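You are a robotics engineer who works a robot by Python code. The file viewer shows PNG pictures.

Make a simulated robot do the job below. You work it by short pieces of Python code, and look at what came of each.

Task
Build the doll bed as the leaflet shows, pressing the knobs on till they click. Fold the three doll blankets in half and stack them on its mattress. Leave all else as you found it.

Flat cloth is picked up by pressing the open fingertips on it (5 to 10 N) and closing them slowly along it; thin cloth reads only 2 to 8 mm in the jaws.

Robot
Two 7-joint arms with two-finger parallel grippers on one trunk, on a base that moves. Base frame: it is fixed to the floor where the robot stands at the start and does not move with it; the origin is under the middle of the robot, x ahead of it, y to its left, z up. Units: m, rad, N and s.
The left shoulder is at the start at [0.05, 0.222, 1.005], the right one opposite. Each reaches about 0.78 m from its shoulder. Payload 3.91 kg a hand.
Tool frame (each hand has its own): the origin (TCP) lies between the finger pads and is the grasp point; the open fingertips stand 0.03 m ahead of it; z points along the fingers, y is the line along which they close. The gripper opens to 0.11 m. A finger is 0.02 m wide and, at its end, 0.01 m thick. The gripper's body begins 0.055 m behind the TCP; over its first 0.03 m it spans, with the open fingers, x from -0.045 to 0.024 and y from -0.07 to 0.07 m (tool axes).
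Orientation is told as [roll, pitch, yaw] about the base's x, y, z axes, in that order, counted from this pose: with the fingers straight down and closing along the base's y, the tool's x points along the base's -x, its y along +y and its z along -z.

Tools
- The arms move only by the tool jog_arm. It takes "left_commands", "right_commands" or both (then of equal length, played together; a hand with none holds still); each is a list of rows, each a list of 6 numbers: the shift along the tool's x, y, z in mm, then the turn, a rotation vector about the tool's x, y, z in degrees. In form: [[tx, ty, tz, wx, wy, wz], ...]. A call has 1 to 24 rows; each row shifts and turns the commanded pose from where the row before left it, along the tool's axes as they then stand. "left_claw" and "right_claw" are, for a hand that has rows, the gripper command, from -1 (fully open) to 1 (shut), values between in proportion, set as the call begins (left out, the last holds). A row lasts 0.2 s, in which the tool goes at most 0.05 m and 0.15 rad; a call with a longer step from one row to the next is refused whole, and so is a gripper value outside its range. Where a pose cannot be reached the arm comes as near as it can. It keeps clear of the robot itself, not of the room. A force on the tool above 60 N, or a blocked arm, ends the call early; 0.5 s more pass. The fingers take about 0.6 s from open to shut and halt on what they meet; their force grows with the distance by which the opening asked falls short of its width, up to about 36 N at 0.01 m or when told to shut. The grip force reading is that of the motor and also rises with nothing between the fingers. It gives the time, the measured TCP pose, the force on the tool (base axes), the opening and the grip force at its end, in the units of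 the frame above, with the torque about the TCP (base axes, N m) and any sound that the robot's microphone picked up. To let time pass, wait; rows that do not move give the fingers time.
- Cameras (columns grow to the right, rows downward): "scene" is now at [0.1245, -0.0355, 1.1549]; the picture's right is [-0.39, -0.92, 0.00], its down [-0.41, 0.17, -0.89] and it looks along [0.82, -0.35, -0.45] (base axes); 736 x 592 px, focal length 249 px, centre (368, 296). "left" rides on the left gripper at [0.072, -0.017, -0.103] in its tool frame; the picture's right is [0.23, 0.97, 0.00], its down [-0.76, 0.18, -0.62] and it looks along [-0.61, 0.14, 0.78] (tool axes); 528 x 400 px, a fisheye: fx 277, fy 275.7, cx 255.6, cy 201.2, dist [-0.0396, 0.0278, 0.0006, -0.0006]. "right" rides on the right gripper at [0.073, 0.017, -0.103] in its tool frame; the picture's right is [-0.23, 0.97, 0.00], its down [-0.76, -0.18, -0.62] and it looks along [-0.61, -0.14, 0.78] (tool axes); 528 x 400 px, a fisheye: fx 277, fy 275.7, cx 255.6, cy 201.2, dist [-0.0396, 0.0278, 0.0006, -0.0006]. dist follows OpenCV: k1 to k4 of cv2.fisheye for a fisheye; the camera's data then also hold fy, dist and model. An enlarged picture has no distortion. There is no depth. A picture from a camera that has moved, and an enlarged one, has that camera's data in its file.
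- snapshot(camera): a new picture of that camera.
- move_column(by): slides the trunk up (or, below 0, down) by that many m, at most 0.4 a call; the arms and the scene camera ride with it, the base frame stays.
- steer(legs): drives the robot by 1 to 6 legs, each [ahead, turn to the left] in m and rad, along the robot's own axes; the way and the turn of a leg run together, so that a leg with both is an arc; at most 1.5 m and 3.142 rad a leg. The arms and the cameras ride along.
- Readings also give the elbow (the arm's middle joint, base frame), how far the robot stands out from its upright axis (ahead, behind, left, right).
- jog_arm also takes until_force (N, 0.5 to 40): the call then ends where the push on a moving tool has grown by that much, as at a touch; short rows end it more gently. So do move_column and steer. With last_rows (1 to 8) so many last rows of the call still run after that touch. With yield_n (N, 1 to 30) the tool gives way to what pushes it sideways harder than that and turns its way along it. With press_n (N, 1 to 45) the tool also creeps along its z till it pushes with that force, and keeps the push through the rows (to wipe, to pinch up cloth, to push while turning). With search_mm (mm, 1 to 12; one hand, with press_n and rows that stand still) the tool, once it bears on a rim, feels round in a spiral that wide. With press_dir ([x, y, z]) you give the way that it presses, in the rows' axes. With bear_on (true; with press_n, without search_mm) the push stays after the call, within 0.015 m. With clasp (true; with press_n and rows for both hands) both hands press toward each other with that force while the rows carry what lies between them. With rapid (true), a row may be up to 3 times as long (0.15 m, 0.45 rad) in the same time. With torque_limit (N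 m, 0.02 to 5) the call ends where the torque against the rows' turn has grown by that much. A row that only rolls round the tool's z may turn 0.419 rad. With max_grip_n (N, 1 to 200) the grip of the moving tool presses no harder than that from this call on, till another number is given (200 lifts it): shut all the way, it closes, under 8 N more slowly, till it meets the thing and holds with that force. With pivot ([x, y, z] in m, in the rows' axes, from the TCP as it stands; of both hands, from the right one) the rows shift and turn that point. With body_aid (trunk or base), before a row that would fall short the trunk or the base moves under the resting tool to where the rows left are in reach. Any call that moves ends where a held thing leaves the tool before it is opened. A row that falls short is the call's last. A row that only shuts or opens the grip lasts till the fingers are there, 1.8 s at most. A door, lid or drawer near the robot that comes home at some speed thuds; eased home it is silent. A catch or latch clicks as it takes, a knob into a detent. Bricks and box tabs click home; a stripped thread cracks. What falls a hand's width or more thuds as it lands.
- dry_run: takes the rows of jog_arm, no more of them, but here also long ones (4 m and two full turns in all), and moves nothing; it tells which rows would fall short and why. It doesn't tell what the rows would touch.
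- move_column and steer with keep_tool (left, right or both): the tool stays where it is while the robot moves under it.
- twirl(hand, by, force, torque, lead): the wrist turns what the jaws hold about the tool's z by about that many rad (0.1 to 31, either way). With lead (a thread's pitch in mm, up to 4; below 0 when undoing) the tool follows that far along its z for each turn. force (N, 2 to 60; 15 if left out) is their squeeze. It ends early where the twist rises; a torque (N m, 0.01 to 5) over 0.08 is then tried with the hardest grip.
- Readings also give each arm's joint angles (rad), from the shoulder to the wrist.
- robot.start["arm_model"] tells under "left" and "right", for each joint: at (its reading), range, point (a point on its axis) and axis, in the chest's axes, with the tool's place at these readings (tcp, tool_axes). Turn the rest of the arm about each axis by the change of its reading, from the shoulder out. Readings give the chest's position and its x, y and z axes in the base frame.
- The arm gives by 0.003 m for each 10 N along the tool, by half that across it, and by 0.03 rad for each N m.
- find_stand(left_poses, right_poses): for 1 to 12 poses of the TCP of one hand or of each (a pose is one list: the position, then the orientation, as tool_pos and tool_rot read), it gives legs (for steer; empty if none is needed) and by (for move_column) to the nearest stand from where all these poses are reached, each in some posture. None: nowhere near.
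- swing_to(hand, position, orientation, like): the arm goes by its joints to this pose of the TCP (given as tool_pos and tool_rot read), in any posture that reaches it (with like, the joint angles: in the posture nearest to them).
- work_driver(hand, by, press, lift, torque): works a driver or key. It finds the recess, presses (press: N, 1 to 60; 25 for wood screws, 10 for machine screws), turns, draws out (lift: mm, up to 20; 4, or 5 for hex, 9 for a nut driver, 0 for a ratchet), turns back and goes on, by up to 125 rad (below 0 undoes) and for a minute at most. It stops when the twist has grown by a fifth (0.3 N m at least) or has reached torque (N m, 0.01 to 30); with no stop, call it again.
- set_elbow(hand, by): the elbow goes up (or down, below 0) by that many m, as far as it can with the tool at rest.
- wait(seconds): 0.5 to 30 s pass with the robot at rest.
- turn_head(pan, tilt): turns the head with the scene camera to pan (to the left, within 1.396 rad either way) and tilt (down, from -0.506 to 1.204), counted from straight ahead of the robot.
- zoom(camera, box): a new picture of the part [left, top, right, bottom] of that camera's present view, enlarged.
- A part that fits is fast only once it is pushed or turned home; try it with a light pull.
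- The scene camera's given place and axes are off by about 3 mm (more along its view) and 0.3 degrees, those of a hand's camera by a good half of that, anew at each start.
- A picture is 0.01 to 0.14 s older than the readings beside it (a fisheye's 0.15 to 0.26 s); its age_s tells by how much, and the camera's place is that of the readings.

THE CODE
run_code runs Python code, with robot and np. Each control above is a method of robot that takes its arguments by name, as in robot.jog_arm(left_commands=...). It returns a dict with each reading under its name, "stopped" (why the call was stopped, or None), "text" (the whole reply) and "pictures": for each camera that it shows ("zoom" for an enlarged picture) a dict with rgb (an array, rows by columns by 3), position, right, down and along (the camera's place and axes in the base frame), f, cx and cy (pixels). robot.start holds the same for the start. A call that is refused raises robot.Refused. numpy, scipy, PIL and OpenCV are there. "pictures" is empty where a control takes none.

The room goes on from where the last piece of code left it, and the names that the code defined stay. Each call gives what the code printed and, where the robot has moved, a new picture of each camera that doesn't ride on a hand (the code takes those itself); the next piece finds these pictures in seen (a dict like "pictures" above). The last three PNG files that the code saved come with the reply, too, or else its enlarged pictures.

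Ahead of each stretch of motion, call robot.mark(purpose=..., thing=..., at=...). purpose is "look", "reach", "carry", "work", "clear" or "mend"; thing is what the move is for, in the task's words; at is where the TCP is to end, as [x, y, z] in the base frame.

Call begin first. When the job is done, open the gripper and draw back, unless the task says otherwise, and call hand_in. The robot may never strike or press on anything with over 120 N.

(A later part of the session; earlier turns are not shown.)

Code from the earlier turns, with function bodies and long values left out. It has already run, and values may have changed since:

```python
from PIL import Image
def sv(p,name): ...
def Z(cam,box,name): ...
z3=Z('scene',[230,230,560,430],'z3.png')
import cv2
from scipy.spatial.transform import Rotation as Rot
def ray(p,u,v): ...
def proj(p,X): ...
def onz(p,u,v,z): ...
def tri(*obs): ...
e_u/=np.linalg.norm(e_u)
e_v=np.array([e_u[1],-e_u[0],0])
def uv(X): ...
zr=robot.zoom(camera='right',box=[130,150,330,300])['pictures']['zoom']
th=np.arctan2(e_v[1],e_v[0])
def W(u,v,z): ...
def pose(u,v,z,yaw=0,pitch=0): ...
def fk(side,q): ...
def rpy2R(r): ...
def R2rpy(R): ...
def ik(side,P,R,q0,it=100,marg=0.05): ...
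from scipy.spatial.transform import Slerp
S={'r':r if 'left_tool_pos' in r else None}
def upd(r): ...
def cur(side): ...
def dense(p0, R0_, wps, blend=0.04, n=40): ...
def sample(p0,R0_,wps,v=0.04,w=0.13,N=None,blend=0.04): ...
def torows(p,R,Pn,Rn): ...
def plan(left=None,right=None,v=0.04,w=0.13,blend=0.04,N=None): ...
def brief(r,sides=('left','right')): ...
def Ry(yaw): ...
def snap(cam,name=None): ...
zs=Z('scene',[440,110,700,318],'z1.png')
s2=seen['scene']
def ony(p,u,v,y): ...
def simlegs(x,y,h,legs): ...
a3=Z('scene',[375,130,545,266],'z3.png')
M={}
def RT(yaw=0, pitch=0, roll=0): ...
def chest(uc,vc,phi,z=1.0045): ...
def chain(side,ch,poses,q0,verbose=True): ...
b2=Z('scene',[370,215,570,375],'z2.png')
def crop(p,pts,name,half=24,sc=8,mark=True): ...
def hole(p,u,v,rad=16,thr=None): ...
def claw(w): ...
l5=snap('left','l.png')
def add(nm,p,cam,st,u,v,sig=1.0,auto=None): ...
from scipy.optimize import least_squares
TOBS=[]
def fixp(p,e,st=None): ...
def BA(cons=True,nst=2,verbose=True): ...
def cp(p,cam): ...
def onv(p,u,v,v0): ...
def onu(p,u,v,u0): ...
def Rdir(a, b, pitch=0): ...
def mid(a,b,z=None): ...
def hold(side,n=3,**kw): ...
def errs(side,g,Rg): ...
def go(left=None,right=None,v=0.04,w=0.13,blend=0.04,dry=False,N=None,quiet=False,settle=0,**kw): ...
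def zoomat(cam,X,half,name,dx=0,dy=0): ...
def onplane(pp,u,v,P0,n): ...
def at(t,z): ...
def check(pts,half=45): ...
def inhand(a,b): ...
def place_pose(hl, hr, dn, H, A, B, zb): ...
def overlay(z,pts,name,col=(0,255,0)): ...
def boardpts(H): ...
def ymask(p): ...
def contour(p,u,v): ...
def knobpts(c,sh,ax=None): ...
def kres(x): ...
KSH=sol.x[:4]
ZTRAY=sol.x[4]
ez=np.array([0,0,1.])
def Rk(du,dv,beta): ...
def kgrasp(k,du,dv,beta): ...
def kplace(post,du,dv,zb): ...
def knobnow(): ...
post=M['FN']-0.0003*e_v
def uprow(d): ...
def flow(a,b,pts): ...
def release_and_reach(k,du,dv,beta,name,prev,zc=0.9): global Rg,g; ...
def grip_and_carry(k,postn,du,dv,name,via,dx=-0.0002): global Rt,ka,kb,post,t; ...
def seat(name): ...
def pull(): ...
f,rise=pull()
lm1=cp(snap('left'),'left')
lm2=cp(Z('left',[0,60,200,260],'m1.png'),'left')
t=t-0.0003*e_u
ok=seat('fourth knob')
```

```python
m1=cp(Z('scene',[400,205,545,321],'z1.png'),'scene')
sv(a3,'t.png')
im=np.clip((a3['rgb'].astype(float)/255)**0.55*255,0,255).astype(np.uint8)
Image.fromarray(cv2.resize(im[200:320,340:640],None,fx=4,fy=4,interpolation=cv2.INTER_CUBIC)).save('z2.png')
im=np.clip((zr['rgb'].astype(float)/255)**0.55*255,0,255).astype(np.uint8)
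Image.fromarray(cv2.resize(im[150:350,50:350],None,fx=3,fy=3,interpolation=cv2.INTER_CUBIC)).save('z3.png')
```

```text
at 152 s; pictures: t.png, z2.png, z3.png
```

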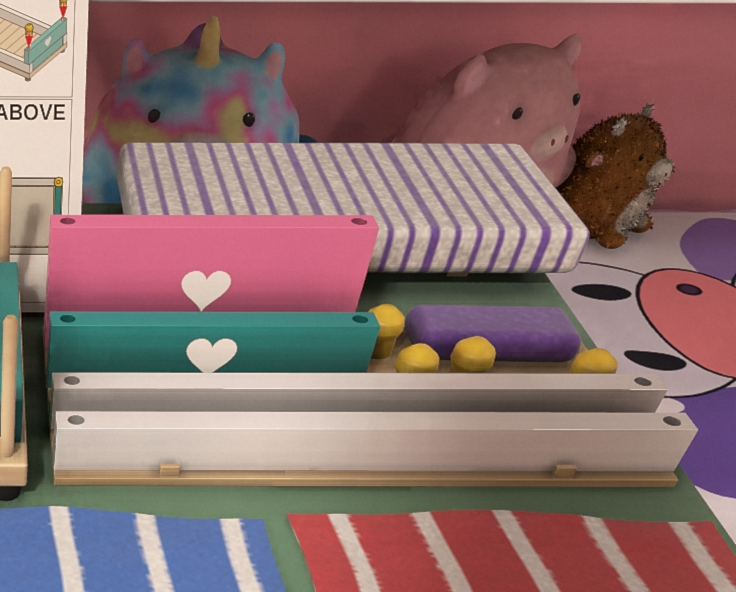

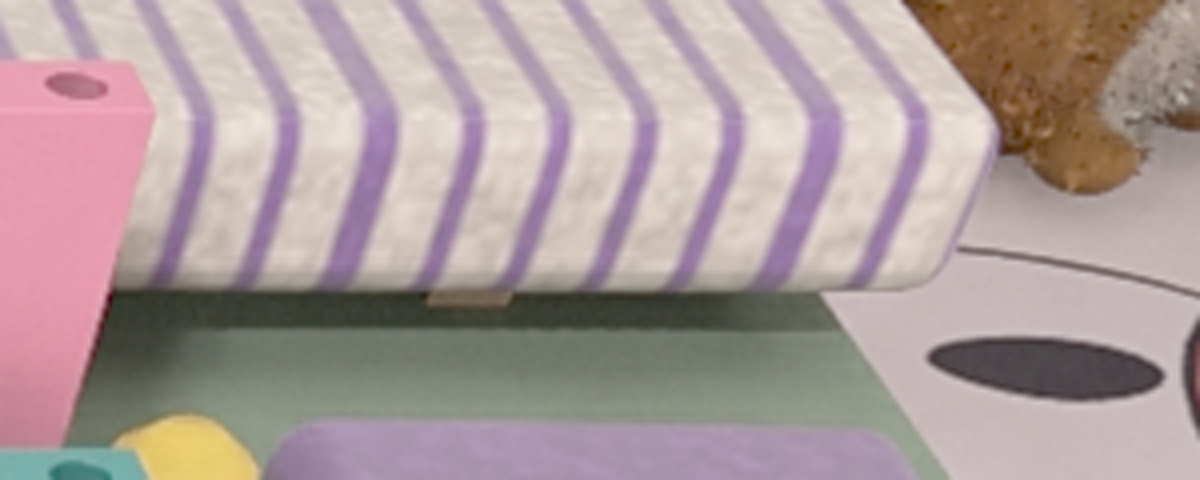

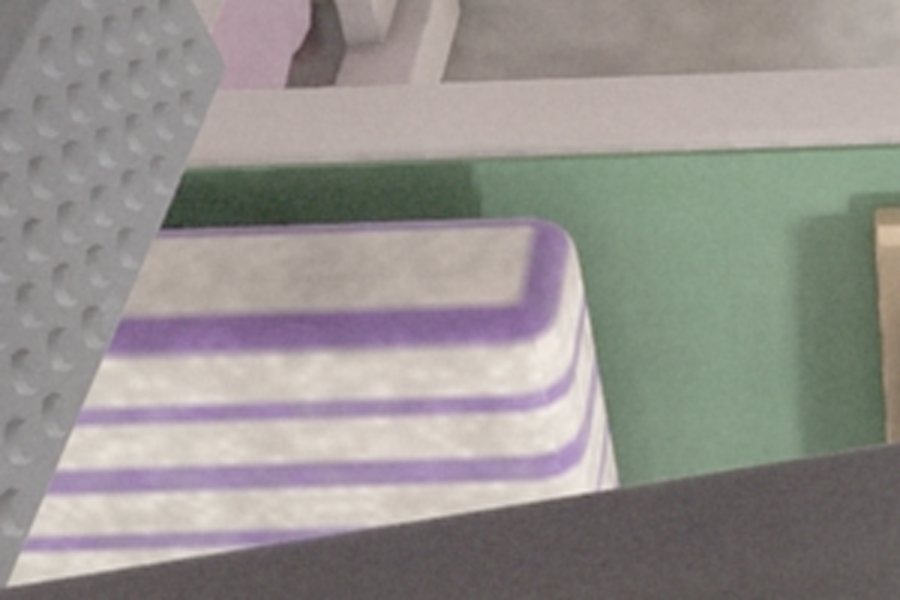

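```python
sv(m1,'z1.png'); sv(zs,'z2.png'); bl0=cp(Z('scene',[170,290,660,560],'z3.png'),'scene')
```

```text
at 152 s; pictures: z1.png, z2.png, z3.png
```

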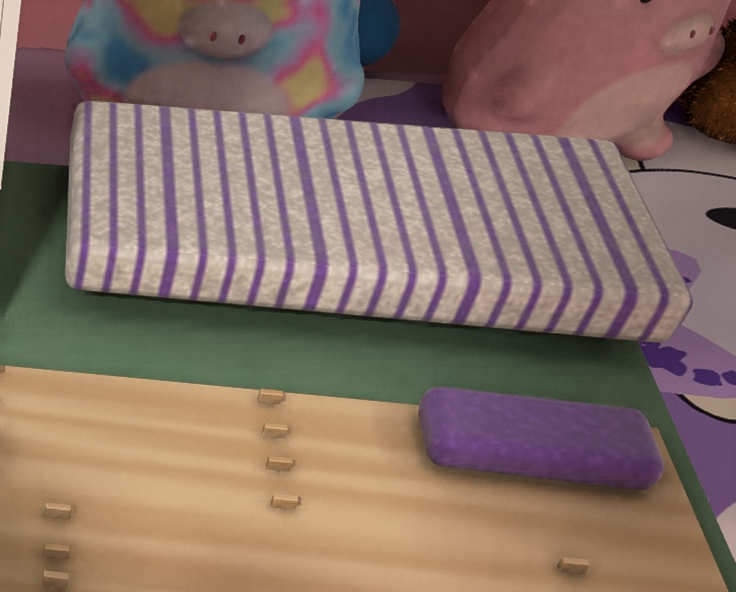

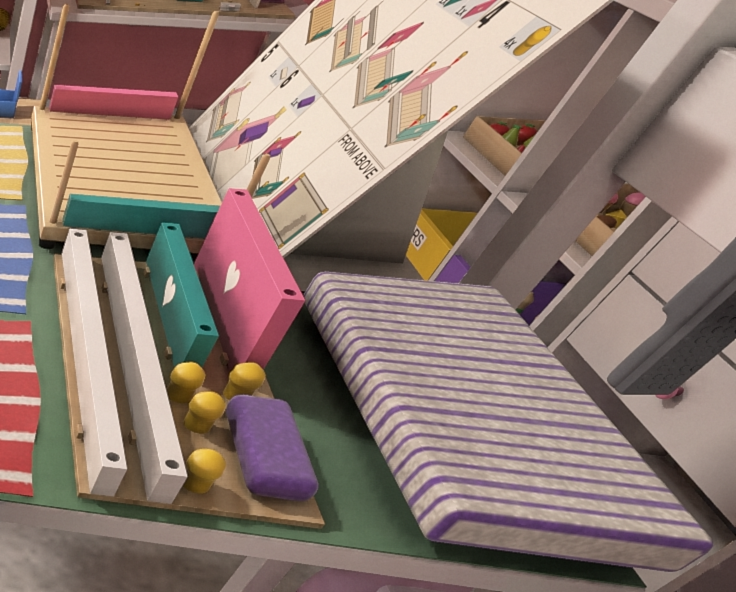

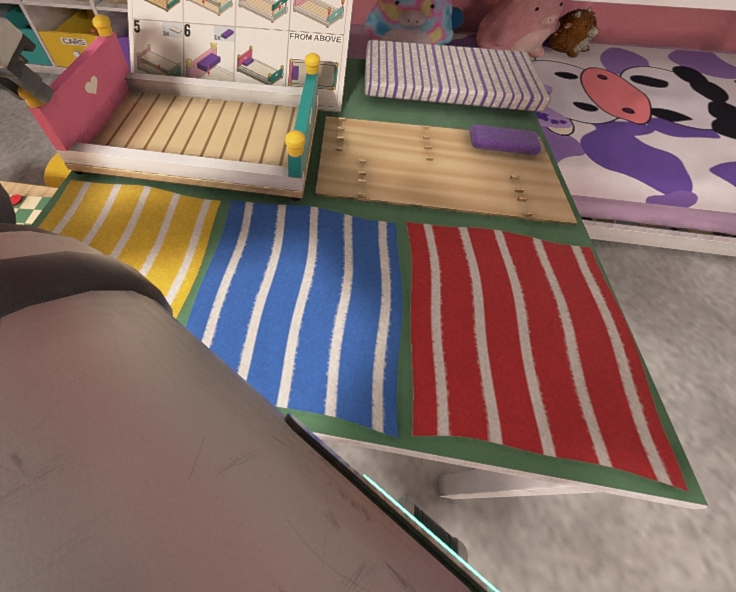

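```python
ZS=cp(zs,'scene'); A3=cp(a3,'scene')
# silhouette points with the edge they belong to: axis along edge ('u' or 'v'), signs of other two
SIL=[(ZS,312,326,'u',-1,-1),(ZS,420,527,'u',-1,-1),(ZS,445,543,'v',-1,-1),(ZS,685,567,'v',-1,-1),(ZS,503,296,'u',1,1),(ZS,700,528,'u',1,1),(ZS,330,272.5,'v',1,1),(ZS,485,285,'v',1,1),
(A3,135,142.5,'u',1,1),(A3,510,144,'u',1,1),(A3,525,150,'v',-1,1),(A3,585,224,'v',-1,1),(A3,380,272,'u',-1,-1),(A3,565,272,'u',-1,-1),
(m1,90,101,'u',1,1),(m1,605,140,'u',1,1),(m1,622,155,'v',-1,1),(m1,686,286,'v',-1,1),(m1,85,289,'u',-1,-1),(m1,655,341,'u',-1,-1),(m1,73,120,'v',1,1),(m1,66,255,'v',1,1),
(lm2,432,2,'u',-1,-1),(lm2,389,385,'u',-1,-1)]
def mres(x):
    uc,vc,zc,yw,L,Wd,T,rr=x; a=np.cos(yw)*e_u+np.sin(yw)*e_v; b=-np.sin(yw)*e_u+np.cos(yw)*e_v; c=W(uc,vc,zc); out=[]
    for p_,u,v,ax,s1,s2 in SIL:
        o,d=ray(p_,u,v); e,f,h=(a,b,Wd) if ax=='u' else (b,a,L)
        P=c+s1*(h/2-rr)*f+s2*(T/2-rr)*ez; n=np.cross(d,e); n/=np.linalg.norm(n)
        if n@(P-c)<0: n=-n
        out.append((n@(o-P)-rr)*1000)
    out.append((rr-0.006)/0.002)
    return out
sol=least_squares(mres,[0.155,0.59,0.757,0,0.33,0.16,0.027,0.006],x_scale=0.001); MAT=sol.x; print(MAT,np.round(sol.fun,1))
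print(np.sqrt(np.diag(np.linalg.inv(sol.jac.T@sol.jac)))*0.7)
print('u',MAT[0]-MAT[4]/2,MAT[0]+MAT[4]/2,'v',MAT[1]-MAT[5]/2,MAT[1]+MAT[5]/2,'z',MAT[2]-MAT[6]/2,MAT[2]+MAT[6]/2)
print('table z',uv(tri((cp(b2,'scene'),260,481),(ZS,31,321))[0]),uv(tri((bl0,686,488),(cp(s2,'scene'),344.3,266))[0]),uv(tri((bl0,707,505),(cp(z3,'scene'),28,472))[0]))
ZTAB=0.720
print('batten foot',uv(onz(A3,447,276.5,ZTAB)),uv(onz(A3,467.5,276.5,ZTAB)))
print('tray',uv(onz(m1,3,366,ZTRAY)),uv(onz(m1,657,428,ZTRAY)))
print('pegs',[np.round(uv(onz(m1,u,v,0.730)),3) for u,v in[(271,394),(275,427),(280,461),(286,499),(58,508),(574,563)]])
print('pillow',[np.round(uv(onz(m1,u,v,z)),4) for u,v,z in[(435,387,0.745),(635,407,0.745),(445,467,0.727),(640,490,0.727)]])
print('table back',uv(onz(m1,5,162,ZTAB)),uv(onz(m1,65,166,ZTAB)),'right edge',uv(onz(m1,642,345,ZTAB)),uv(onz(m1,735,560,ZTAB)))
```

```text
[ 0.158   0.5971  0.7539 -0.0072  0.3296  0.1618  0.0317  0.0064] [ 2.3 -0.2  1.7 -3.1  0.6 -1.  -1.2 -0.1  0.6 -0.2  0.5  0.4  0.6  0.3  0.4 -0.1  1.  -0.5 -0.8 -0.1 -0.5  1.1 -0.6 -0.8  0.2]
[0.0004 0.0006 0.0003 0.0022 0.0009 0.0014 0.0012 0.0013]
u -0.006826149278984839 0.32280502097338 v 0.5162186947539293 0.67806622148193 z 0.7380411861648672 0.7697728686844276
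table z [0.251  0.2536 0.7224] [0.0122 0.0001 0.725 ] [-0.0042 -0.0087  0.7197]
batten foot [0.074  0.5497 0.72  ] [0.0582 0.5499 0.72  ]
tray [0.3514 0.4623 0.7252] [0.0099 0.4651 0.7252]
pegs [array([0.209, 0.456, 0.73 ]), array([0.209, 0.43 , 0.73 ]), array([0.209, 0.406, 0.73 ]), array([0.208, 0.38 , 0.73 ]), array([0.319, 0.357, 0.73 ]), array([0.078, 0.358, 0.73 ])]
pillow [array([0.1297, 0.457 , 0.745 ]), array([0.0316, 0.4568, 0.745 ]), array([0.1256, 0.4171, 0.727 ]), array([0.0325, 0.4152, 0.727 ])]
table back [0.3624 0.6732 0.72  ] [0.3226 0.6744 0.72  ] right edge [-0.0053  0.5405  0.72  ] [-0.0045  0.3812  0.72  ]
at 152 s; pictures: none, as the robot has not moved
```

```python
def Rside(alpha,camside,yaw=0.0):
    # fingers point along +v, pitched down by alpha; closing line upright; camera toward camside*e_u
    a=np.radians(alpha); dv=np.cos(yaw)*e_v-np.sin(yaw)*e_u; du=np.cos(yaw)*e_u+np.sin(yaw)*e_v
    z=np.cos(a)*dv-np.sin(a)*ez; x=camside*du
    return np.stack([x,np.cross(z,x),z],1)
Rp=Rk(-1,0,45); tipc=W(0.078,0.437,0.7356); gp=tipc-0.03*Rp[:,2]
print('stand A, trunk 1.0045')
ql,_=chain('left',chest(0.3643,-0.1756,0.4706,1.0045),[('up',W(0.6,0.3,0.93),Rk(-0.3,1,30)),('pre',gp+[0,0,0.05],Rp),('pillow',gp,Rp),('lift',W(0.3,0.35,0.93),Rp)],S['r']['left_joint angles'])
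for phi in(-0.17,):
  chB=chest(0.3643,-0.1756,phi,1.0045); print('stand B',phi)
  for cs in(-1,1):
    print('right, camera side',cs)
    chain('right',chB,[('a',W(0.12,0.3,0.9),Rside(55,cs)),('pre',W(0.16,0.47,0.79),Rside(15,cs)),('grasp',W(0.16,0.525,0.782),Rside(15,cs)),('lift',W(0.16,0.42,0.9),Rside(18,cs)),('mid',W(0.35,0.31,0.94),Rside(20,cs)),('over',W(0.598,0.30,0.95),Rside(25,cs)),('place',W(0.598,0.30,0.83),Rside(25,cs))],S['r']['right_joint angles'])
  print('left'); chain('left',chB,[('park',W(0.8,0.2,0.95),Rk(0,1,45)),('pl',W(0.69,0.35,0.81),Rk(0,1,45))],ql)
```

```text
stand A, trunk 1.0045
up err 0.0000 d 0.270 [ 2.16  1.89 -1.66  2.32 -1.68  1.61  0.58] elbow [0.82 0.05 0.96]
pre err 0.0002 d 0.562 [ 1.46  0.25 -1.59  0.72 -1.03  0.87 -0.86] elbow [0.45 0.25 0.97]
pillow err 0.0001 d 0.570 [ 1.37  0.2  -1.57  0.62 -1.02  0.83 -0.97] elbow [0.44 0.25 0.95]
lift err 0.0000 d 0.399 [ 1.79  1.07 -1.66  1.78 -1.11  0.93 -0.49] elbow [0.69 0.22 1.04]
stand B -0.17
right, camera side -1
a err 0.0000 d 0.286 [-0.33  2.    0.36  2.26  1.3  -1.02 -0.37] elbow [-0.1   0.02  1.12]
pre err 0.0250 d 0.394 [-1.1   2.52  0.32  1.81 -0.09 -0.96  1.01] elbow [0.03 0.16 1.1 ]
grasp err 0.0543 d 0.426 [-1.1   2.52  0.34  1.65 -0.08 -0.78  1.  ] elbow [0.03 0.16 1.1 ]
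lift err 0.0000 d 0.331 [-0.75  2.44  0.3   2.08  0.16 -0.95  0.77] elbow [-0.    0.11  1.16]
mid err 0.0381 d 0.273 [-1.1   2.52  1.16  2.31  0.59 -1.54  0.38] elbow [0.04 0.16 1.11]
over err 0.2396 d 0.295 [-1.1   2.52  1.31  2.23  0.72 -1.19  0.25] elbow [0.04 0.16 1.11]
place err 0.2686 d 0.272 [-1.1   2.52  1.02  2.31  0.46 -1.08  0.53] elbow [0.03 0.16 1.11]
right, camera side 1
a err 0.0287 d 0.266 [-0.23  2.52 -0.05  2.34  1.03 -0.49 -2.95] elbow [-0.01  0.01  1.23]
pre err 0.0250 d 0.394 [-1.1   2.52  0.32  1.81 -0.09 -0.96 -2.13] elbow [0.03 0.16 1.1 ]
grasp err 0.0543 d 0.426 [-1.1   2.52  0.34  1.65 -0.08 -0.78 -2.14] elbow [0.03 0.16 1.1 ]
lift err 0.0000 d 0.331 [-0.75  2.44  0.3   2.08  0.16 -0.95 -2.37] elbow [-0.    0.11  1.16]
mid err 0.0380 d 0.273 [-1.1   2.52  1.16  2.31  0.59 -1.54 -2.77] elbow [0.04 0.16 1.11]
over err 0.2394 d 0.296 [-1.1   2.52  1.31  2.22  0.73 -1.19 -2.9 ] elbow [0.04 0.16 1.11]
place err 0.2689 d 0.304 [-1.1   2.52  1.18  2.19  0.76 -1.04 -2.88] elbow [0.04 0.16 1.11]
left
park err 0.0000 d 0.320 [ 2.    1.58 -1.7   2.12 -1.72  1.1   0.43] elbow [ 0.89 -0.2   1.01]
pl err 0.0000 d 0.397 [ 1.65  0.94 -1.87  1.79 -2.25  0.79  1.03] elbow [ 0.85 -0.01  1.01]
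at 152 s; pictures: none, as the robot has not moved
```

```python
p,R=cur('left')
wp=[(p+[0,0,0.05],R,0.025),(W(0.40,0.37,0.95),Rk(-0.7,0.7,36),0.12),(gp+[0,0,0.10],Rp)]
d=go(left=wp,dry=True); assert 'every row is in reach' in d['text']
robot.mark(purpose='clear',thing='fourth knob',at=list(p+[0,0,0.05]))
upd(robot.jog_arm(left_commands=[[0]*6]*2,left_claw=claw(0.066)))
robot.mark(purpose='reach',thing='pillow',at=list(gp))
r=go(left=wp)
r=upd(robot.move_column(by=-0.045)); brief(r,['left']); print('elbow',uv(np.array(r['left_elbow'])),r['chest position'])
go(left=[(gp,Rp)],dry=True)
lp=cp(snap('left','l.png'),'left')
zb=zoomat('scene',W(0.6,0.37,0.82),130,'z1.png')
```

```text
21 rows; every row is in reach
t 157.7 stopped: None
  left uv [0.0993 0.4381 0.8597] rot [ 0.005  0.789 -0.187] F [-0.2, 0.8, -1.2] T [0.01, 0.05, 0.14] w 0.0662 gf 0.0 q [1.426, 0.227, -1.513, 0.682, -1.096, 0.888, -0.878]
  >> left joints allow a turn about the tool's z of: [2.094, -4.014]
  >> stops so far: 1
t 158.8 stopped: None
  left uv [0.0994 0.4384 0.8157] rot [ 0.002  0.789 -0.185] F [-0.4, 1.6, 0.4] T [-0.15, -0.13, 0.2] w 0.0662 gf 0.1 q [1.433, 0.229, -1.536, 0.684, -1.077, 0.878, -0.876]
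  >> stops so far: 1
elbow [0.4515 0.2509 0.981 ] [0.9352, 0.1676, 1.0205]
3 rows; every row is in reach
at 159 s; pictures: scene, l.png, z1.png
```

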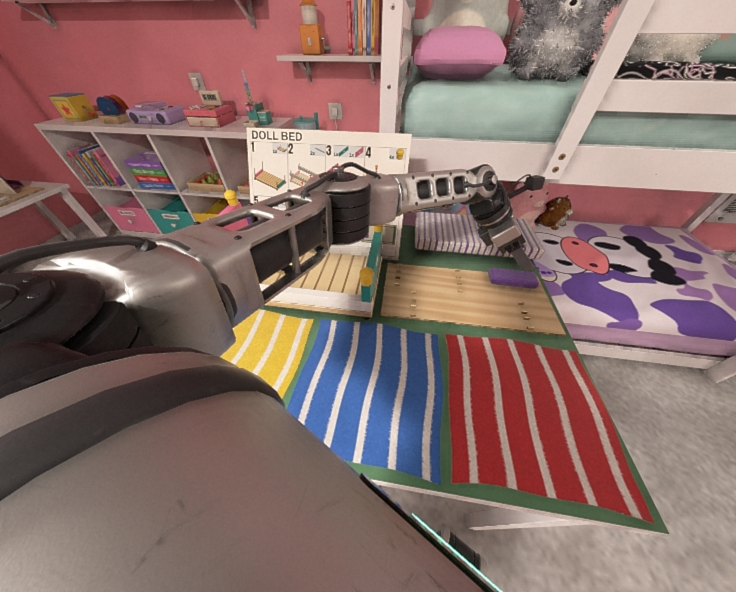

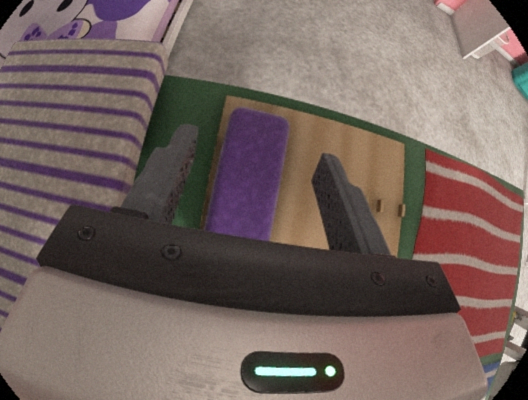

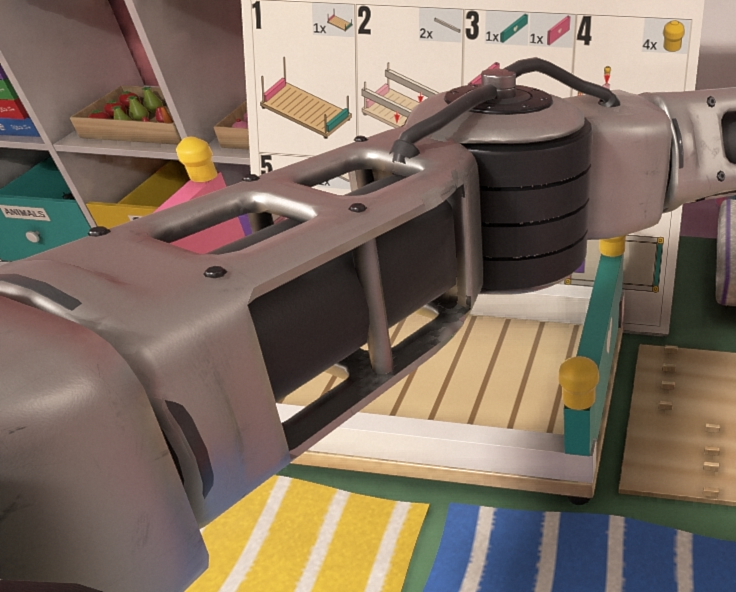

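```python
r=go(left=[(gp,Rp)],v=0.025); errs('left',gp,Rp); print('elbow',uv(np.array(r['left_elbow'])))
r=hold('left',6,left_claw=1.0,max_grip_n=18)
lp2=cp(snap('left','l.png'),'left')
zb=zoomat('scene',W(0.08,0.437,0.74),45,'z1.png')
pP,RP=cur('left')
```

```text
t 160.0 stopped: None
  left uv [0.0993 0.4369 0.7562] rot [ 0.002  0.789 -0.185] F [0.7, 0.2, -1.1] T [0.07, 0.14, 0.07] w 0.0662 gf 0.1 q [1.321, 0.164, -1.503, 0.555, -1.061, 0.838, -1.014]
  >> left joints allow a turn about the tool's z of: [1.92, -4.189]
  >> stops so far: 1
  err mm (u,v,z) [ 0.1154 -0.1262 -0.6132] rot mrad [ 1.4016 -3.6058  4.1899]
elbow [0.437  0.2394 0.949 ]
t 162.2 stopped: None
  left uv [0.0992 0.4371 0.7566] rot [-0.003  0.784 -0.194] F [-1.0, 0.8, -0.3] T [-0.14, -0.11, 0.18] w 0.0475 gf 16.9 q [1.325, 0.157, -1.504, 0.543, -1.063, 0.846, -1.021]
  >> left joints allow a turn about the tool's z of: [1.92, -4.189]
  >> stops so far: 1
at 162 s; pictures: scene, l.png, z1.png
```

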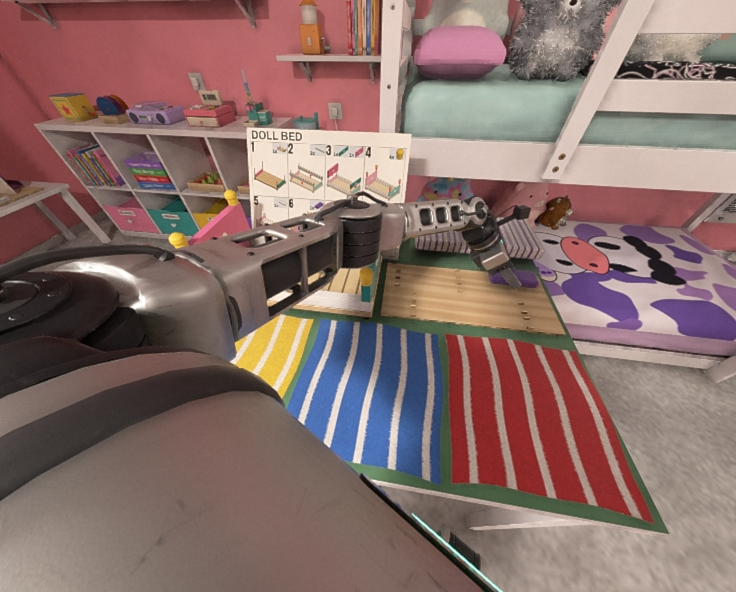

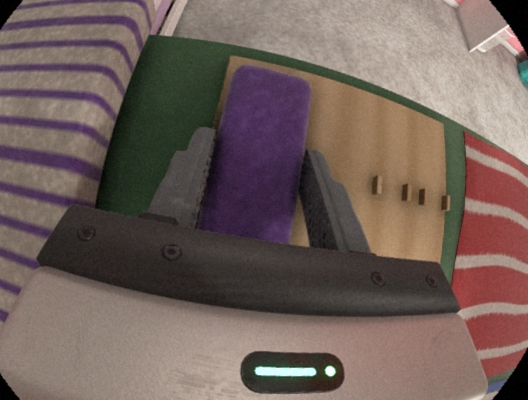

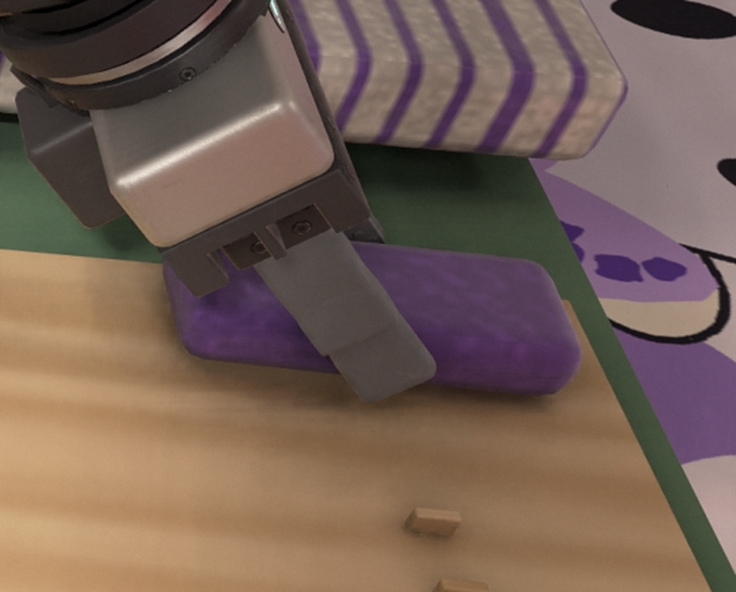

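```python
p,R=cur('left')
wp=[(p+[0,0,0.09]+0.02*e_u,R,0.05),(W(0.27,0.39,0.96),Rk(-0.9,0.4,45),0.1),(W(0.545,0.378,0.98),Rk(-0.6,0.8,45))]
d=go(left=wp,dry=True); assert 'every row is in reach' in d['text']
robot.mark(purpose='carry',thing='pillow',at=list(W(0.84,0.16,0.98)))
r=go(left=wp); print('elbow',uv(np.array(r['left_elbow'])))
assert r['left_grip_width']>0.04 and not r['stopped']
r=upd(robot.steer(legs=[[0,0.65]])); brief(r)
x,y,h=r['robot x, y, heading']; print(uv(np.array([x,y,0])),h-th,r['chest position'])
r=upd(robot.turn_head(pan=-0.18,tilt=0.85))
```

```text
16 rows; every row is in reach
t 165.9 stopped: None
  left uv [0.5454 0.3785 0.9799] rot [0.002 0.787 0.74 ] F [-0.4, -1.0, -0.5] T [0.27, -0.05, 0.02] w 0.0475 gf 16.4 q [2.07, 1.726, -1.66, 2.093, -1.6, 1.189, 0.227]
  >> left joints allow a turn about the tool's z of: [3.142, -2.793]
  >> stops so far: 1
elbow [0.8166 0.0847 1.003 ]
t 168.1 stopped: None
  left uv [0.8428 0.1588 0.9798] rot [0.    0.787 1.384] F [1.5, -1.2, -1.2] T [0.13, 0.24, -0.02] w 0.0475 gf 16.4 q [2.068, 1.724, -1.66, 2.094, -1.602, 1.189, 0.23]
  right uv [0.0896 0.1569 0.9944] rot [-0.002 -0.002 -0.016] F [0.4, -1.3, 1.6] T [0.24, 0.03, 0.03] w 0.1099 gf 0.1 q [0.11, 1.887, 0.387, 2.189, 2.128, -1.765, -0.85]
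  >> stops so far: 1
[ 0.3657 -0.1737  0.    ] 0.17640297537101945 [0.935, 0.1676, 1.0168]
at 170 s; pictures: scene
```

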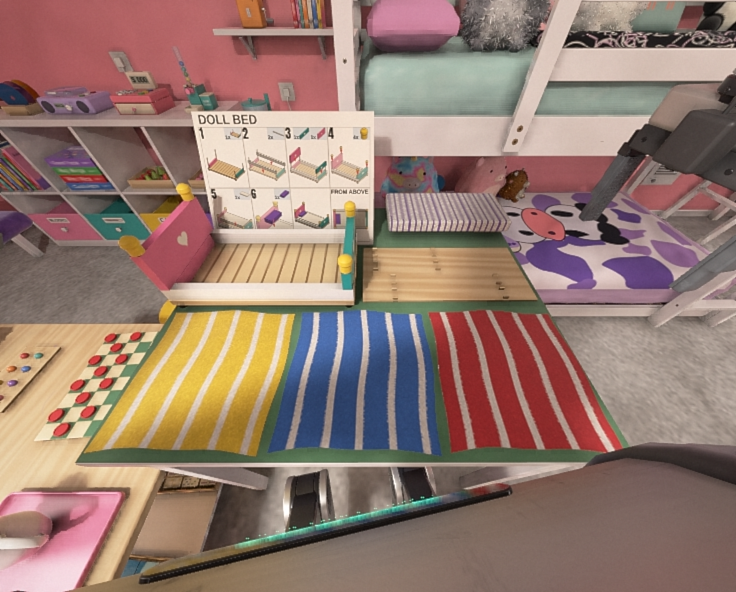

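```python
sB=cp(snap('scene'),'scene')
def matpts(c=None,a=None,b=None,n=None):
    uc,vc,zc,yw,L,Wd,T,rr=MAT
    if c is None: c=W(uc,vc,zc); a=np.cos(yw)*e_u+np.sin(yw)*e_v; b=-np.sin(yw)*e_u+np.cos(yw)*e_v; n=ez
    return [c+i*(L/2-0.002)*a+j*(Wd/2-0.002)*b+k*(T/2-0.002)*n for i in(-1,1) for j in(-1,1) for k in(-1,1)]
o1=cp(Z('scene',[110,160,380,376],'t.png'),'scene')
KB={k:np.r_[M[k][:2],M[k][2]-0.0108] for k in('HN','HF','FN','FF')}
overlay(o1,np.concatenate([knobpts(KB[k],KSH)[:64:4] for k in KB]),'z1.png')
o2=cp(Z('scene',[370,170,540,306],'t.png'),'scene'); overlay(o2,matpts(),'z2.png')
bl1=cp(Z('scene',[70,280,640,480],'z3.png'),'scene')
r=S['r']; CH=(np.array(r['chest position']),np.array(r['chest axes']).T)
seqR=[('pre',W(0.16,0.46,0.80),Rside(15,-1)),('grasp',W(0.16,0.515,0.784),Rside(15,-1)),('lift',W(0.16,0.42,0.9),Rside(18,-1)),('mid',W(0.35,0.31,0.94),Rside(20,-1)),('over',W(0.598,0.30,0.95),Rside(25,-1)),('place',W(0.598,0.30,0.83),Rside(25,-1)),('blk',W(0.56,0.13,0.755),Rside(90,-1)),('lay',W(0.475,0.45,0.92),Rside(50,-1))]
chain('right',CH,seqR,[1.7,1.2,2.0,1.8,1.3,-1.0,-0.3])
d=go(right=[(W(0.14,0.30,0.90),Rside(50,-1),0.1)]+[(a,b) for _,a,b in seqR[:6]],dry=True)
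```

```text
pre err 0.0148 d 0.408 [ 1.8  -0.35  2.52  1.74  0.09 -1.05  2.28] elbow [0.3  0.17 1.07]
grasp err 0.0001 d 0.458 [ 1.73 -0.31  2.5   1.49  0.14 -0.87  2.23] elbow [0.28 0.18 1.05]
lift err 0.0338 d 0.343 [ 2.18 -0.35  2.52  2.03 -0.25 -1.04  2.39] elbow [0.29 0.13 1.16]
mid err 0.2077 d 0.239 [ 2.45 -0.35  2.52  2.44 -0.64 -1.4   2.37] elbow [0.28 0.09 1.23]
over err 0.4431 d 0.587 [ 1.85 -0.35  2.52  0.08 -0.12  0.77  2.03] elbow [0.29 0.17 1.08]
place err 0.3095 d 0.587 [ 1.27 -0.35  2.52  0.08 -0.15  0.11  2.46] elbow [0.29 0.16 0.92]
blk err 0.3191 d 0.587 [ 1.43 -0.35  2.52  0.08  0.76  1.65  2.11] elbow [0.29 0.17 0.96]
lay err 0.1389 d 0.587 [ 1.75 -0.35  2.52  0.08  0.46  1.14  2.08] elbow [0.3  0.17 1.05]
31 rows; right hand would fall short: row 9, 10, 16, 17, 18, 19, 20, 21, 22, 23, 24 (row 9: joint 1, 2 at its end (1 is at the shoulder); short by 0.013 m and 0.035 rad; another posture of the arm reaches the last pose; with body_aid the robot looks for a place from which the rows are in reach)
at 170 s; pictures: scene, t.png, z2.png, z3.png
```

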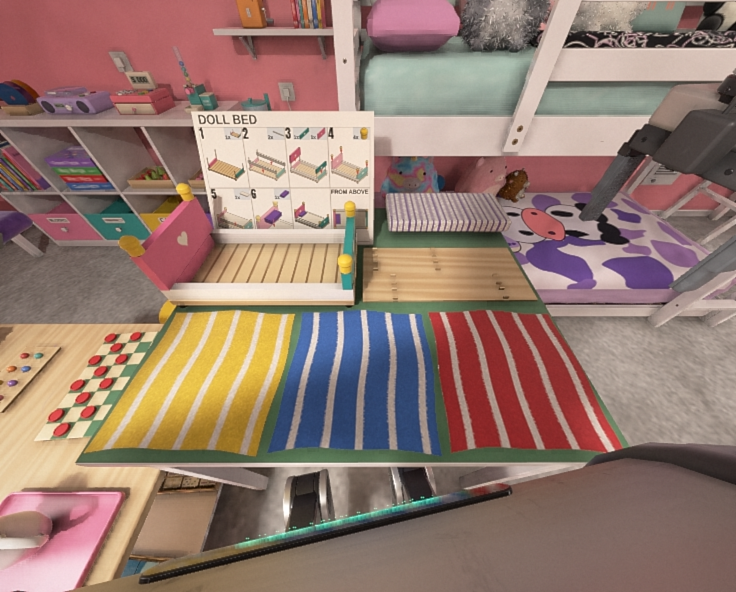

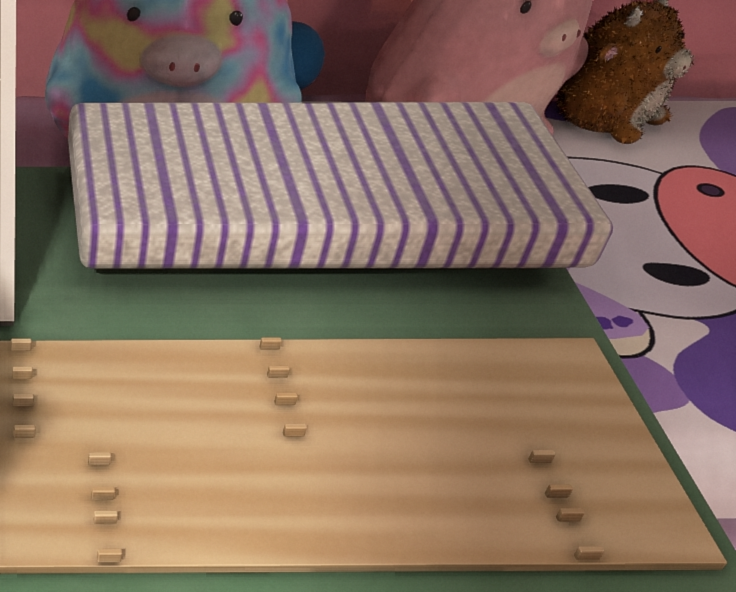

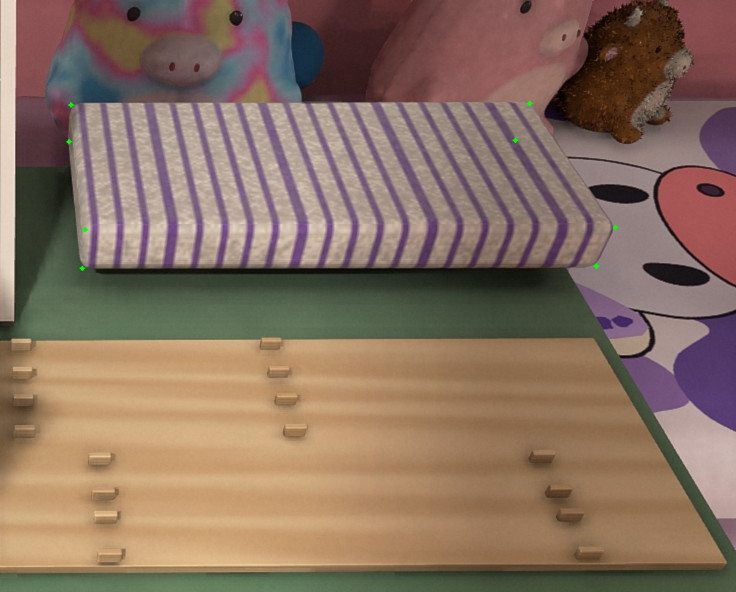

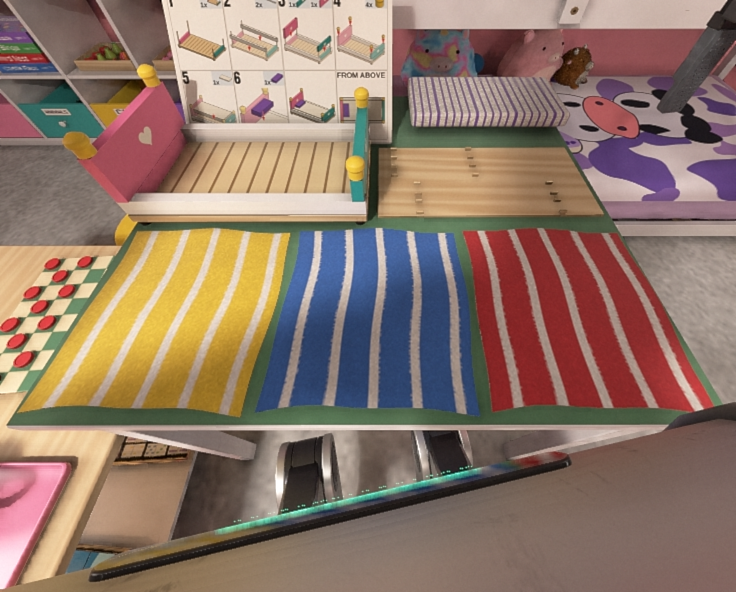

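```python
print('wrist as now'); chain('right',CH,seqR,[1.6,1.3,-1.9,1.8,1.3,-1.0,-0.5])
print('flipped'); chain('right',CH,seqR,[1.6,1.3,-1.9,1.8,-1.8,1.0,-2.0])
Image.open('z1.png').save('z2.png')
```

```text
wrist as now
pre err 0.0000 d 0.401 [ 1.35  1.   -1.85  1.77 -0.2  -0.96  0.34] elbow [-0.05  0.12  0.97]
grasp err 0.0001 d 0.458 [ 1.33  0.87 -1.84  1.49 -0.2  -0.81  0.38] elbow [-0.02  0.15  0.96]
lift err 0.0000 d 0.333 [ 1.61  1.16 -1.82  2.07  0.16 -1.06  0.05] elbow [-0.08  0.09  1.02]
mid err 0.0000 d 0.293 [ 1.65  0.53 -1.69  2.23  0.39 -1.81  0.2 ] elbow [0.07 0.2  1.03]
over err 0.0000 d 0.492 [ 1.63 -0.31 -1.59  1.29  0.52 -1.74  0.1 ] elbow [0.31 0.17 1.03]
place err 0.0000 d 0.503 [ 1.42 -0.33 -1.79  1.22  0.39 -1.64  0.26] elbow [0.32 0.16 0.97]
blk err 0.0000 d 0.465 [ 1.11 -0.19 -1.36  1.45  1.07 -1.79  0.15] elbow [0.28 0.15 0.89]
lay err 0.0000 d 0.526 [ 1.55  0.03 -1.34  1.05  0.79 -1.48 -0.41] elbow [0.22 0.2  1.01]
flipped
pre err 0.0718 d 0.409 [ 1.95  0.66 -2.52  1.74 -2.81  0.98 -2.58] elbow [0.03 0.17 1.09]
grasp err 0.0660 d 0.468 [ 1.83  0.55 -2.52  1.43 -2.81  0.81 -2.56] elbow [0.06 0.19 1.07]
lift err 0.0245 d 0.336 [ 2.06  1.05 -2.29  2.06 -2.81  1.01 -2.95] elbow [-0.06  0.1   1.08]
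mid err 0.0000 d 0.293 [ 2.19  0.33 -2.21  2.23 -2.45  1.53 -2.47] elbow [0.12 0.16 1.17]
over err 0.0001 d 0.492 [ 1.92 -0.35 -1.88  1.29 -2.23  1.56 -2.82] elbow [0.32 0.14 1.11]
place err 0.0000 d 0.503 [ 1.49 -0.35 -1.87  1.22 -2.65  1.61 -2.81] elbow [0.32 0.16 0.99]
blk err 0.0000 d 0.465 [ 1.2  -0.18 -1.45  1.45 -1.95  1.7  -2.95] elbow [0.28 0.17 0.92]
lay err 0.0638 d 0.491 [ 2.24 -0.12 -2.51  1.3  -1.56  0.76 -2.95] elbow [0.25 0.14 1.19]
at 170 s; pictures: z2.png
```

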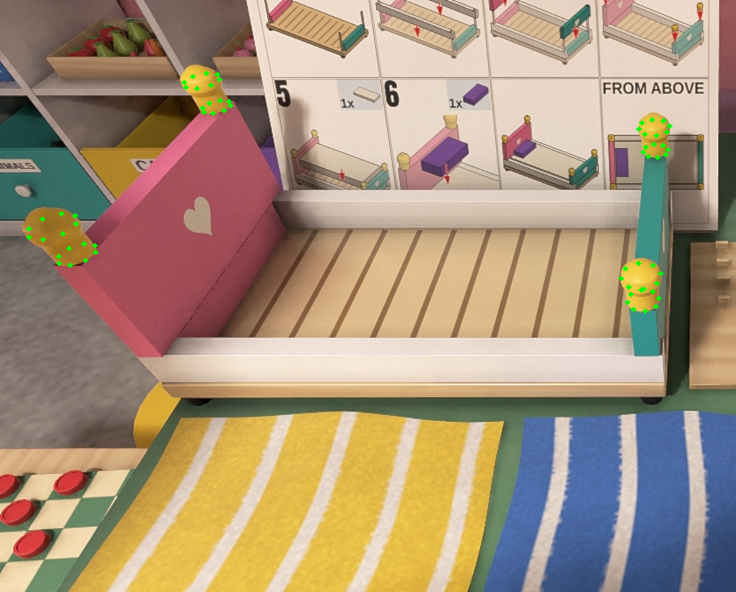

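```python
f,cam,tp,tR=TOBS[0][:4]; F1=cp(f,'left')
for (u,v) in[(336,194),(262,178),(232,190),(150,281),(78,280),(2,345)]:
    X=onplane(F1,u,v,tp+0.01*tR[:,0],tR[:,0]); print(tR.T@(X-tp)*1000)
L5=cp(l5,'left')
for (u,v) in[(70,193),(57,196),(42,215)]:
    X=onplane(L5,u,v,tp+0.01*tR[:,0],tR[:,0]); print(tR.T@(X-tp)*1000)
for (u,v) in[(73,205),(38,265)]:
    for xx in(0.02,0.024):
        X=onplane(L5,u,v,tp+xx*tR[:,0],tR[:,0]); print('rail',tR.T@(X-tp)*1000)
P1=W(0.14,0.40,0.85); R1=Rside(22,-1)
c,Rc=CH
q1,e=ik('right',Rc.T@(P1-c),Rc.T@R1,[1.45,1.05,-1.85,2.0,0.0,-1.0,0.2]); print(q1,e)
q0=np.array(S['r']['right_joint angles'])
for s in np.linspace(0,1,9):
    p_,R_,pts,_=fk('right',q0+(q1-q0)*s); print(np.round(uv(c+Rc@p_),3),'wrist',np.round(uv(c+Rc@pts[5]),2),'elbow',np.round(uv(c+Rc@pts[3]),2))
```

```text
[ 10.     -55.6742  29.3005]
[ 10.     -63.4534  29.2973]
[ 10.     -65.0162  24.8796]
[ 10.     -64.476    2.9299]
[ 10.     -69.6525   0.5797]
[ 10.     -70.0169 -11.8654]
[ 10.     -68.9123 -38.1476]
[ 10.     -73.037  -41.0075]
[ 10.     -73.2449 -51.0152]
rail [ 20.     -56.6932 -53.0824]
rail [ 24.     -53.5532 -56.94  ]
rail [ 20.     -55.8446 -74.2853]
rail [ 24.     -52.7721 -76.4564]
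[ 1.5204  1.2286 -1.8623  2.0974  0.0921 -1.0141  0.1032] 7.29714932585508e-05
[0.09  0.157 0.994] wrist [0.09 0.16 1.18] elbow [-0.12 -0.03  1.12]
[0.057 0.197 0.964] wrist [0.06 0.17 1.15] elbow [-0.13 -0.04  1.09]
[0.031 0.234 0.932] wrist [0.04 0.18 1.11] elbow [-0.13 -0.04  1.06]
[0.017 0.269 0.901] wrist [0.04 0.2  1.07] elbow [-0.14 -0.03  1.04]
[0.017 0.303 0.875] wrist [0.05 0.21 1.04] elbow [-0.13 -0.01  1.02]
[0.032 0.335 0.857] wrist [0.07 0.22 1.  ] elbow [-0.13  0.01  1.  ]
[0.06  0.365 0.848] wrist [0.1  0.22 0.97] elbow [-0.12  0.03  0.99]
[0.097 0.387 0.847] wrist [0.12 0.23 0.94] elbow [-0.11  0.05  1.  ]
[0.14 0.4  0.85] wrist [0.14 0.22 0.92] elbow [-0.09  0.08  1.01]
at 170 s; pictures: none, as the robot has not moved
```

```python
yawm=MAT[3]
Rm=Rside(15,-1,yawm); gm=W(0.14,0.528,0.7828)
P1=W(0.14,0.42,0.83); R1=Rside(20,-1,yawm)
q1,e=ik('right',Rc.T@(P1-c),Rc.T@R1,[1.55,1.1,-1.95,2.0,0.0,-1.0,0.2]); print(q1,e)
robot.mark(purpose='reach',thing='mattress',at=list(gm))
r=upd(robot.swing_to(hand='right',position=[float(x) for x in P1],orientation=[float(x) for x in R2rpy(R1)],like=[float(x) for x in q1])); brief(r)
errs('right',P1,R1); print('elbow',uv(np.array(r['right_elbow'])))
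d=go(right=[(gm,Rm,0.0),(W(0.14,0.42,0.9),Rside(18,-1)),(W(0.33,0.31,0.94),Rside(20,-1)),(W(0.58,0.30,0.95),Rside(25,-1),0.0),(W(0.58,0.30,0.82),Rside(25,-1),0.0),(W(0.58,0.24,0.85),Rside(25,-1))],dry=True)
rp=snap('right','r.png')
```

```text
[ 1.5347  1.1627 -1.9591  1.9922 -0.0205 -0.9652  0.2255] 3.8025177106496007e-06
t 173.7 stopped: None
  left uv [0.8432 0.1585 0.9796] rot [0.    0.787 1.384] F [0.7, 0.2, -1.5] T [0.04, 0.12, -0.04] w 0.0475 gf 16.3 q [2.068, 1.724, -1.658, 2.093, -1.6, 1.189, 0.229]
  right uv [0.1405 0.4207 0.8305] rot [-1.22   0.    -0.185] F [-1.5, -0.3, -0.2] T [-0.06, -0.09, 0.03] w 0.1099 gf 0.1 q [1.449, 1.173, -1.852, 1.991, -0.01, -0.967, 0.176]
  >> stops so far: 1
  err mm (u,v,z) [0.5062 0.6793 0.5   ] rot mrad [ 1.7304 -0.0111 -1.5721]
elbow [-0.084   0.0884  0.995 ]
25 rows; every row is in reach
at 174 s; pictures: scene, r.png
```

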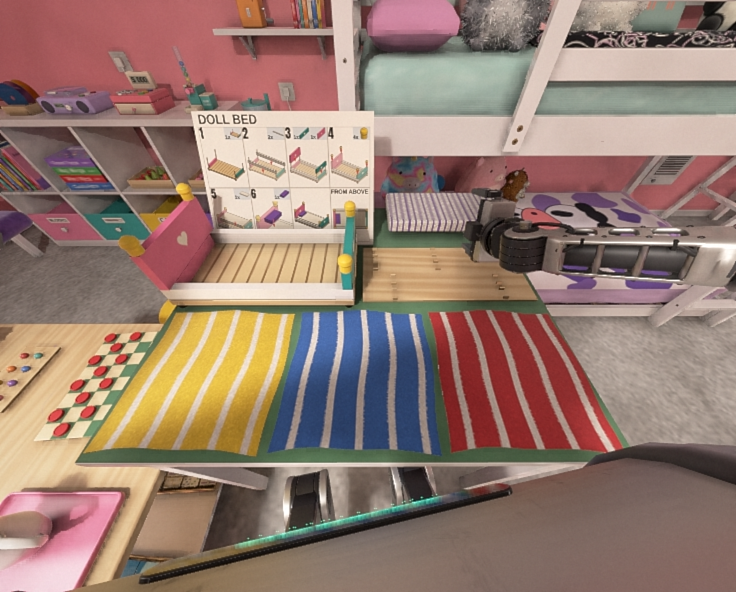

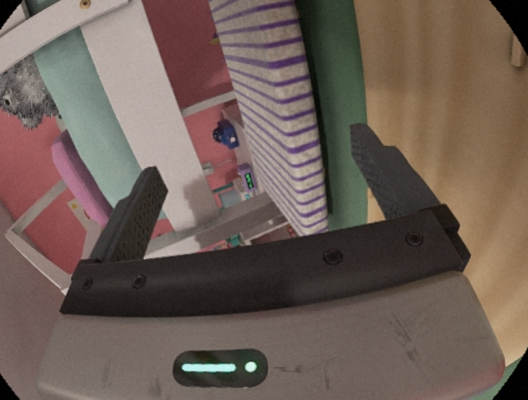

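```python
pre=gm-0.04*e_v+[0,0,0.002]
r=go(right=[(pre,Rm)],right_claw=claw(0.088),v=0.025,settle=2); errs('right',gm,Rm)
rp=snap('right','r.png')
rz=Z('right',[230,60,430,260],'t.png')
p,R=cur('right')
pts=[p+R@np.array([sx*0.01,0.044+o,0.03]) for sx in(-1,1) for o in(0,0.01)]+[W(u,0.516,z) for u in(0.1,0.12,0.14,0.16,0.18) for z in(0.72,0.739,0.769)]
overlay(rz,pts,'z1.png')
```

```text
t 175.2 stopped: None
  right uv [0.1397 0.4874 0.7844] rot [-1.314  0.002 -0.178] F [0.0, -1.0, 0.3] T [-0.05, -0.18, 0.14] w 0.0881 gf 0.0 q [1.332, 0.981, -1.857, 1.621, -0.253, -0.831, 0.407]
  >> right joints allow a turn about the tool's z of: [5.411, -3.84]
  >> stops so far: 1
  err mm (u,v,z) [ -0.2608 -40.5665   1.6   ] rot mrad [-5.0226 -1.9504  5.4328]
at 175 s; pictures: scene, r.png, t.png, z1.png
```

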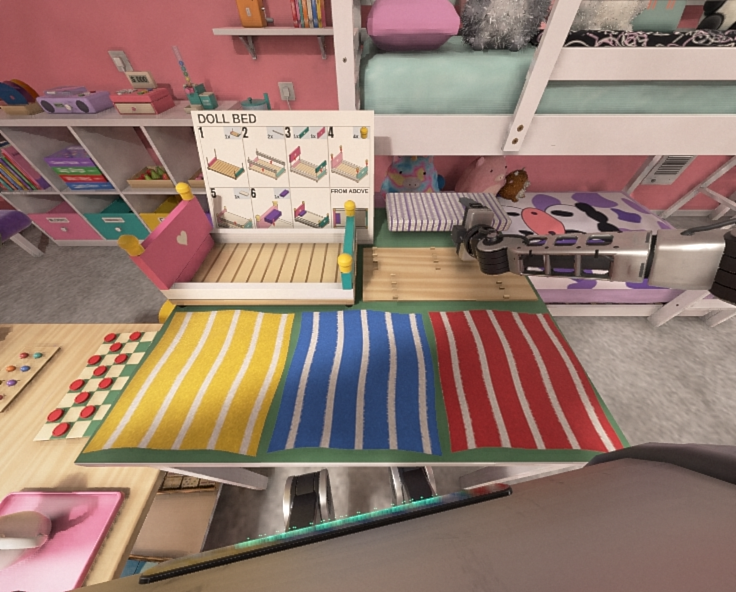

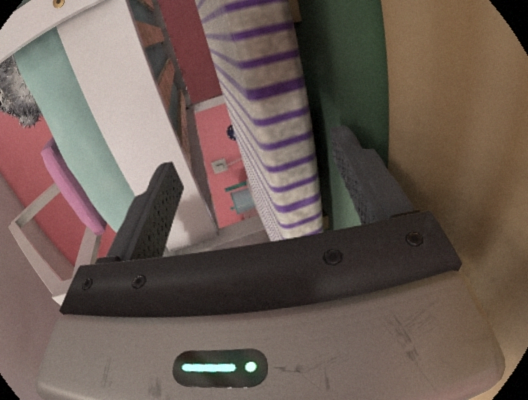

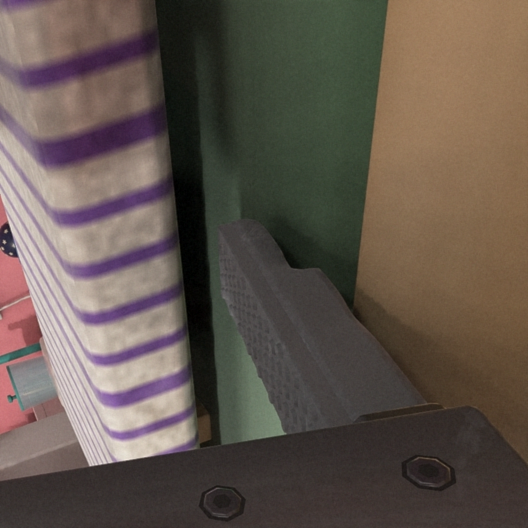

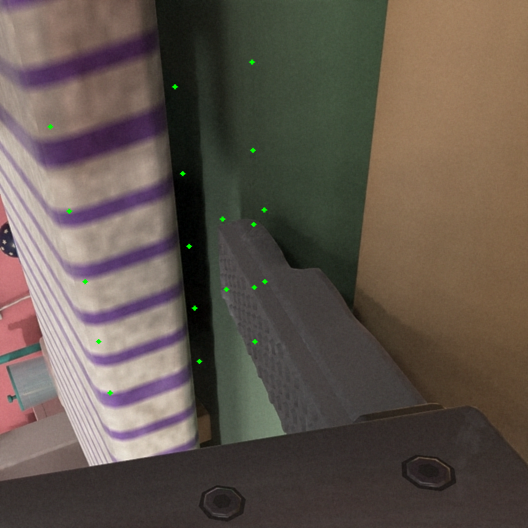

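```python
r=go(right=[(gm,Rm)],v=0.008,until_force=6); errs('right',gm,Rm)
assert np.linalg.norm(cur('right')[0]-gm)<0.006
p,R=cur('right'); u_=R.T@ez*1000; row=lambda d:[float(u_[0]*d),float(u_[1]*d),float(u_[2]*d),0,0,0]
r=upd(robot.jog_arm(right_commands=[row(0.001)]*4+[[0]*6]*3,right_claw=1.0,max_grip_n=36)); brief(r,['right'])
rp=snap('right','r.png')
zb=zoomat('scene',W(0.16,0.57,0.76),85,'z1.png')
```

```text
t 177.4 stopped: None
  right uv [0.1399 0.5281 0.7829] rot [-1.304  0.002 -0.187] F [-0.6, 0.6, 0.0] T [0.05, -0.02, 0.08] w 0.0881 gf 0.2 q [1.333, 0.881, -1.831, 1.421, -0.206, -0.728, 0.393]
  >> right joints allow a turn about the tool's z of: [5.411, -3.84]
  >> stops so far: 1
  err mm (u,v,z) [-0.1449  0.149   0.1   ] rot mrad [ 4.9861 -2.0269 -3.5771]
t 178.9 stopped: None
  right uv [0.1405 0.5281 0.7866] rot [-1.302  0.002 -0.187] F [-0.5, -0.3, -2.0] T [0.01, 0.01, 0.02] w 0.0331 gf 36.3 q [1.344, 0.885, -1.833, 1.429, -0.19, -0.73, 0.377]
  >> right joints allow a turn about the tool's z of: [5.411, -3.84]
  >> stops so far: 1
at 179 s; pictures: scene, r.png, z1.png
```

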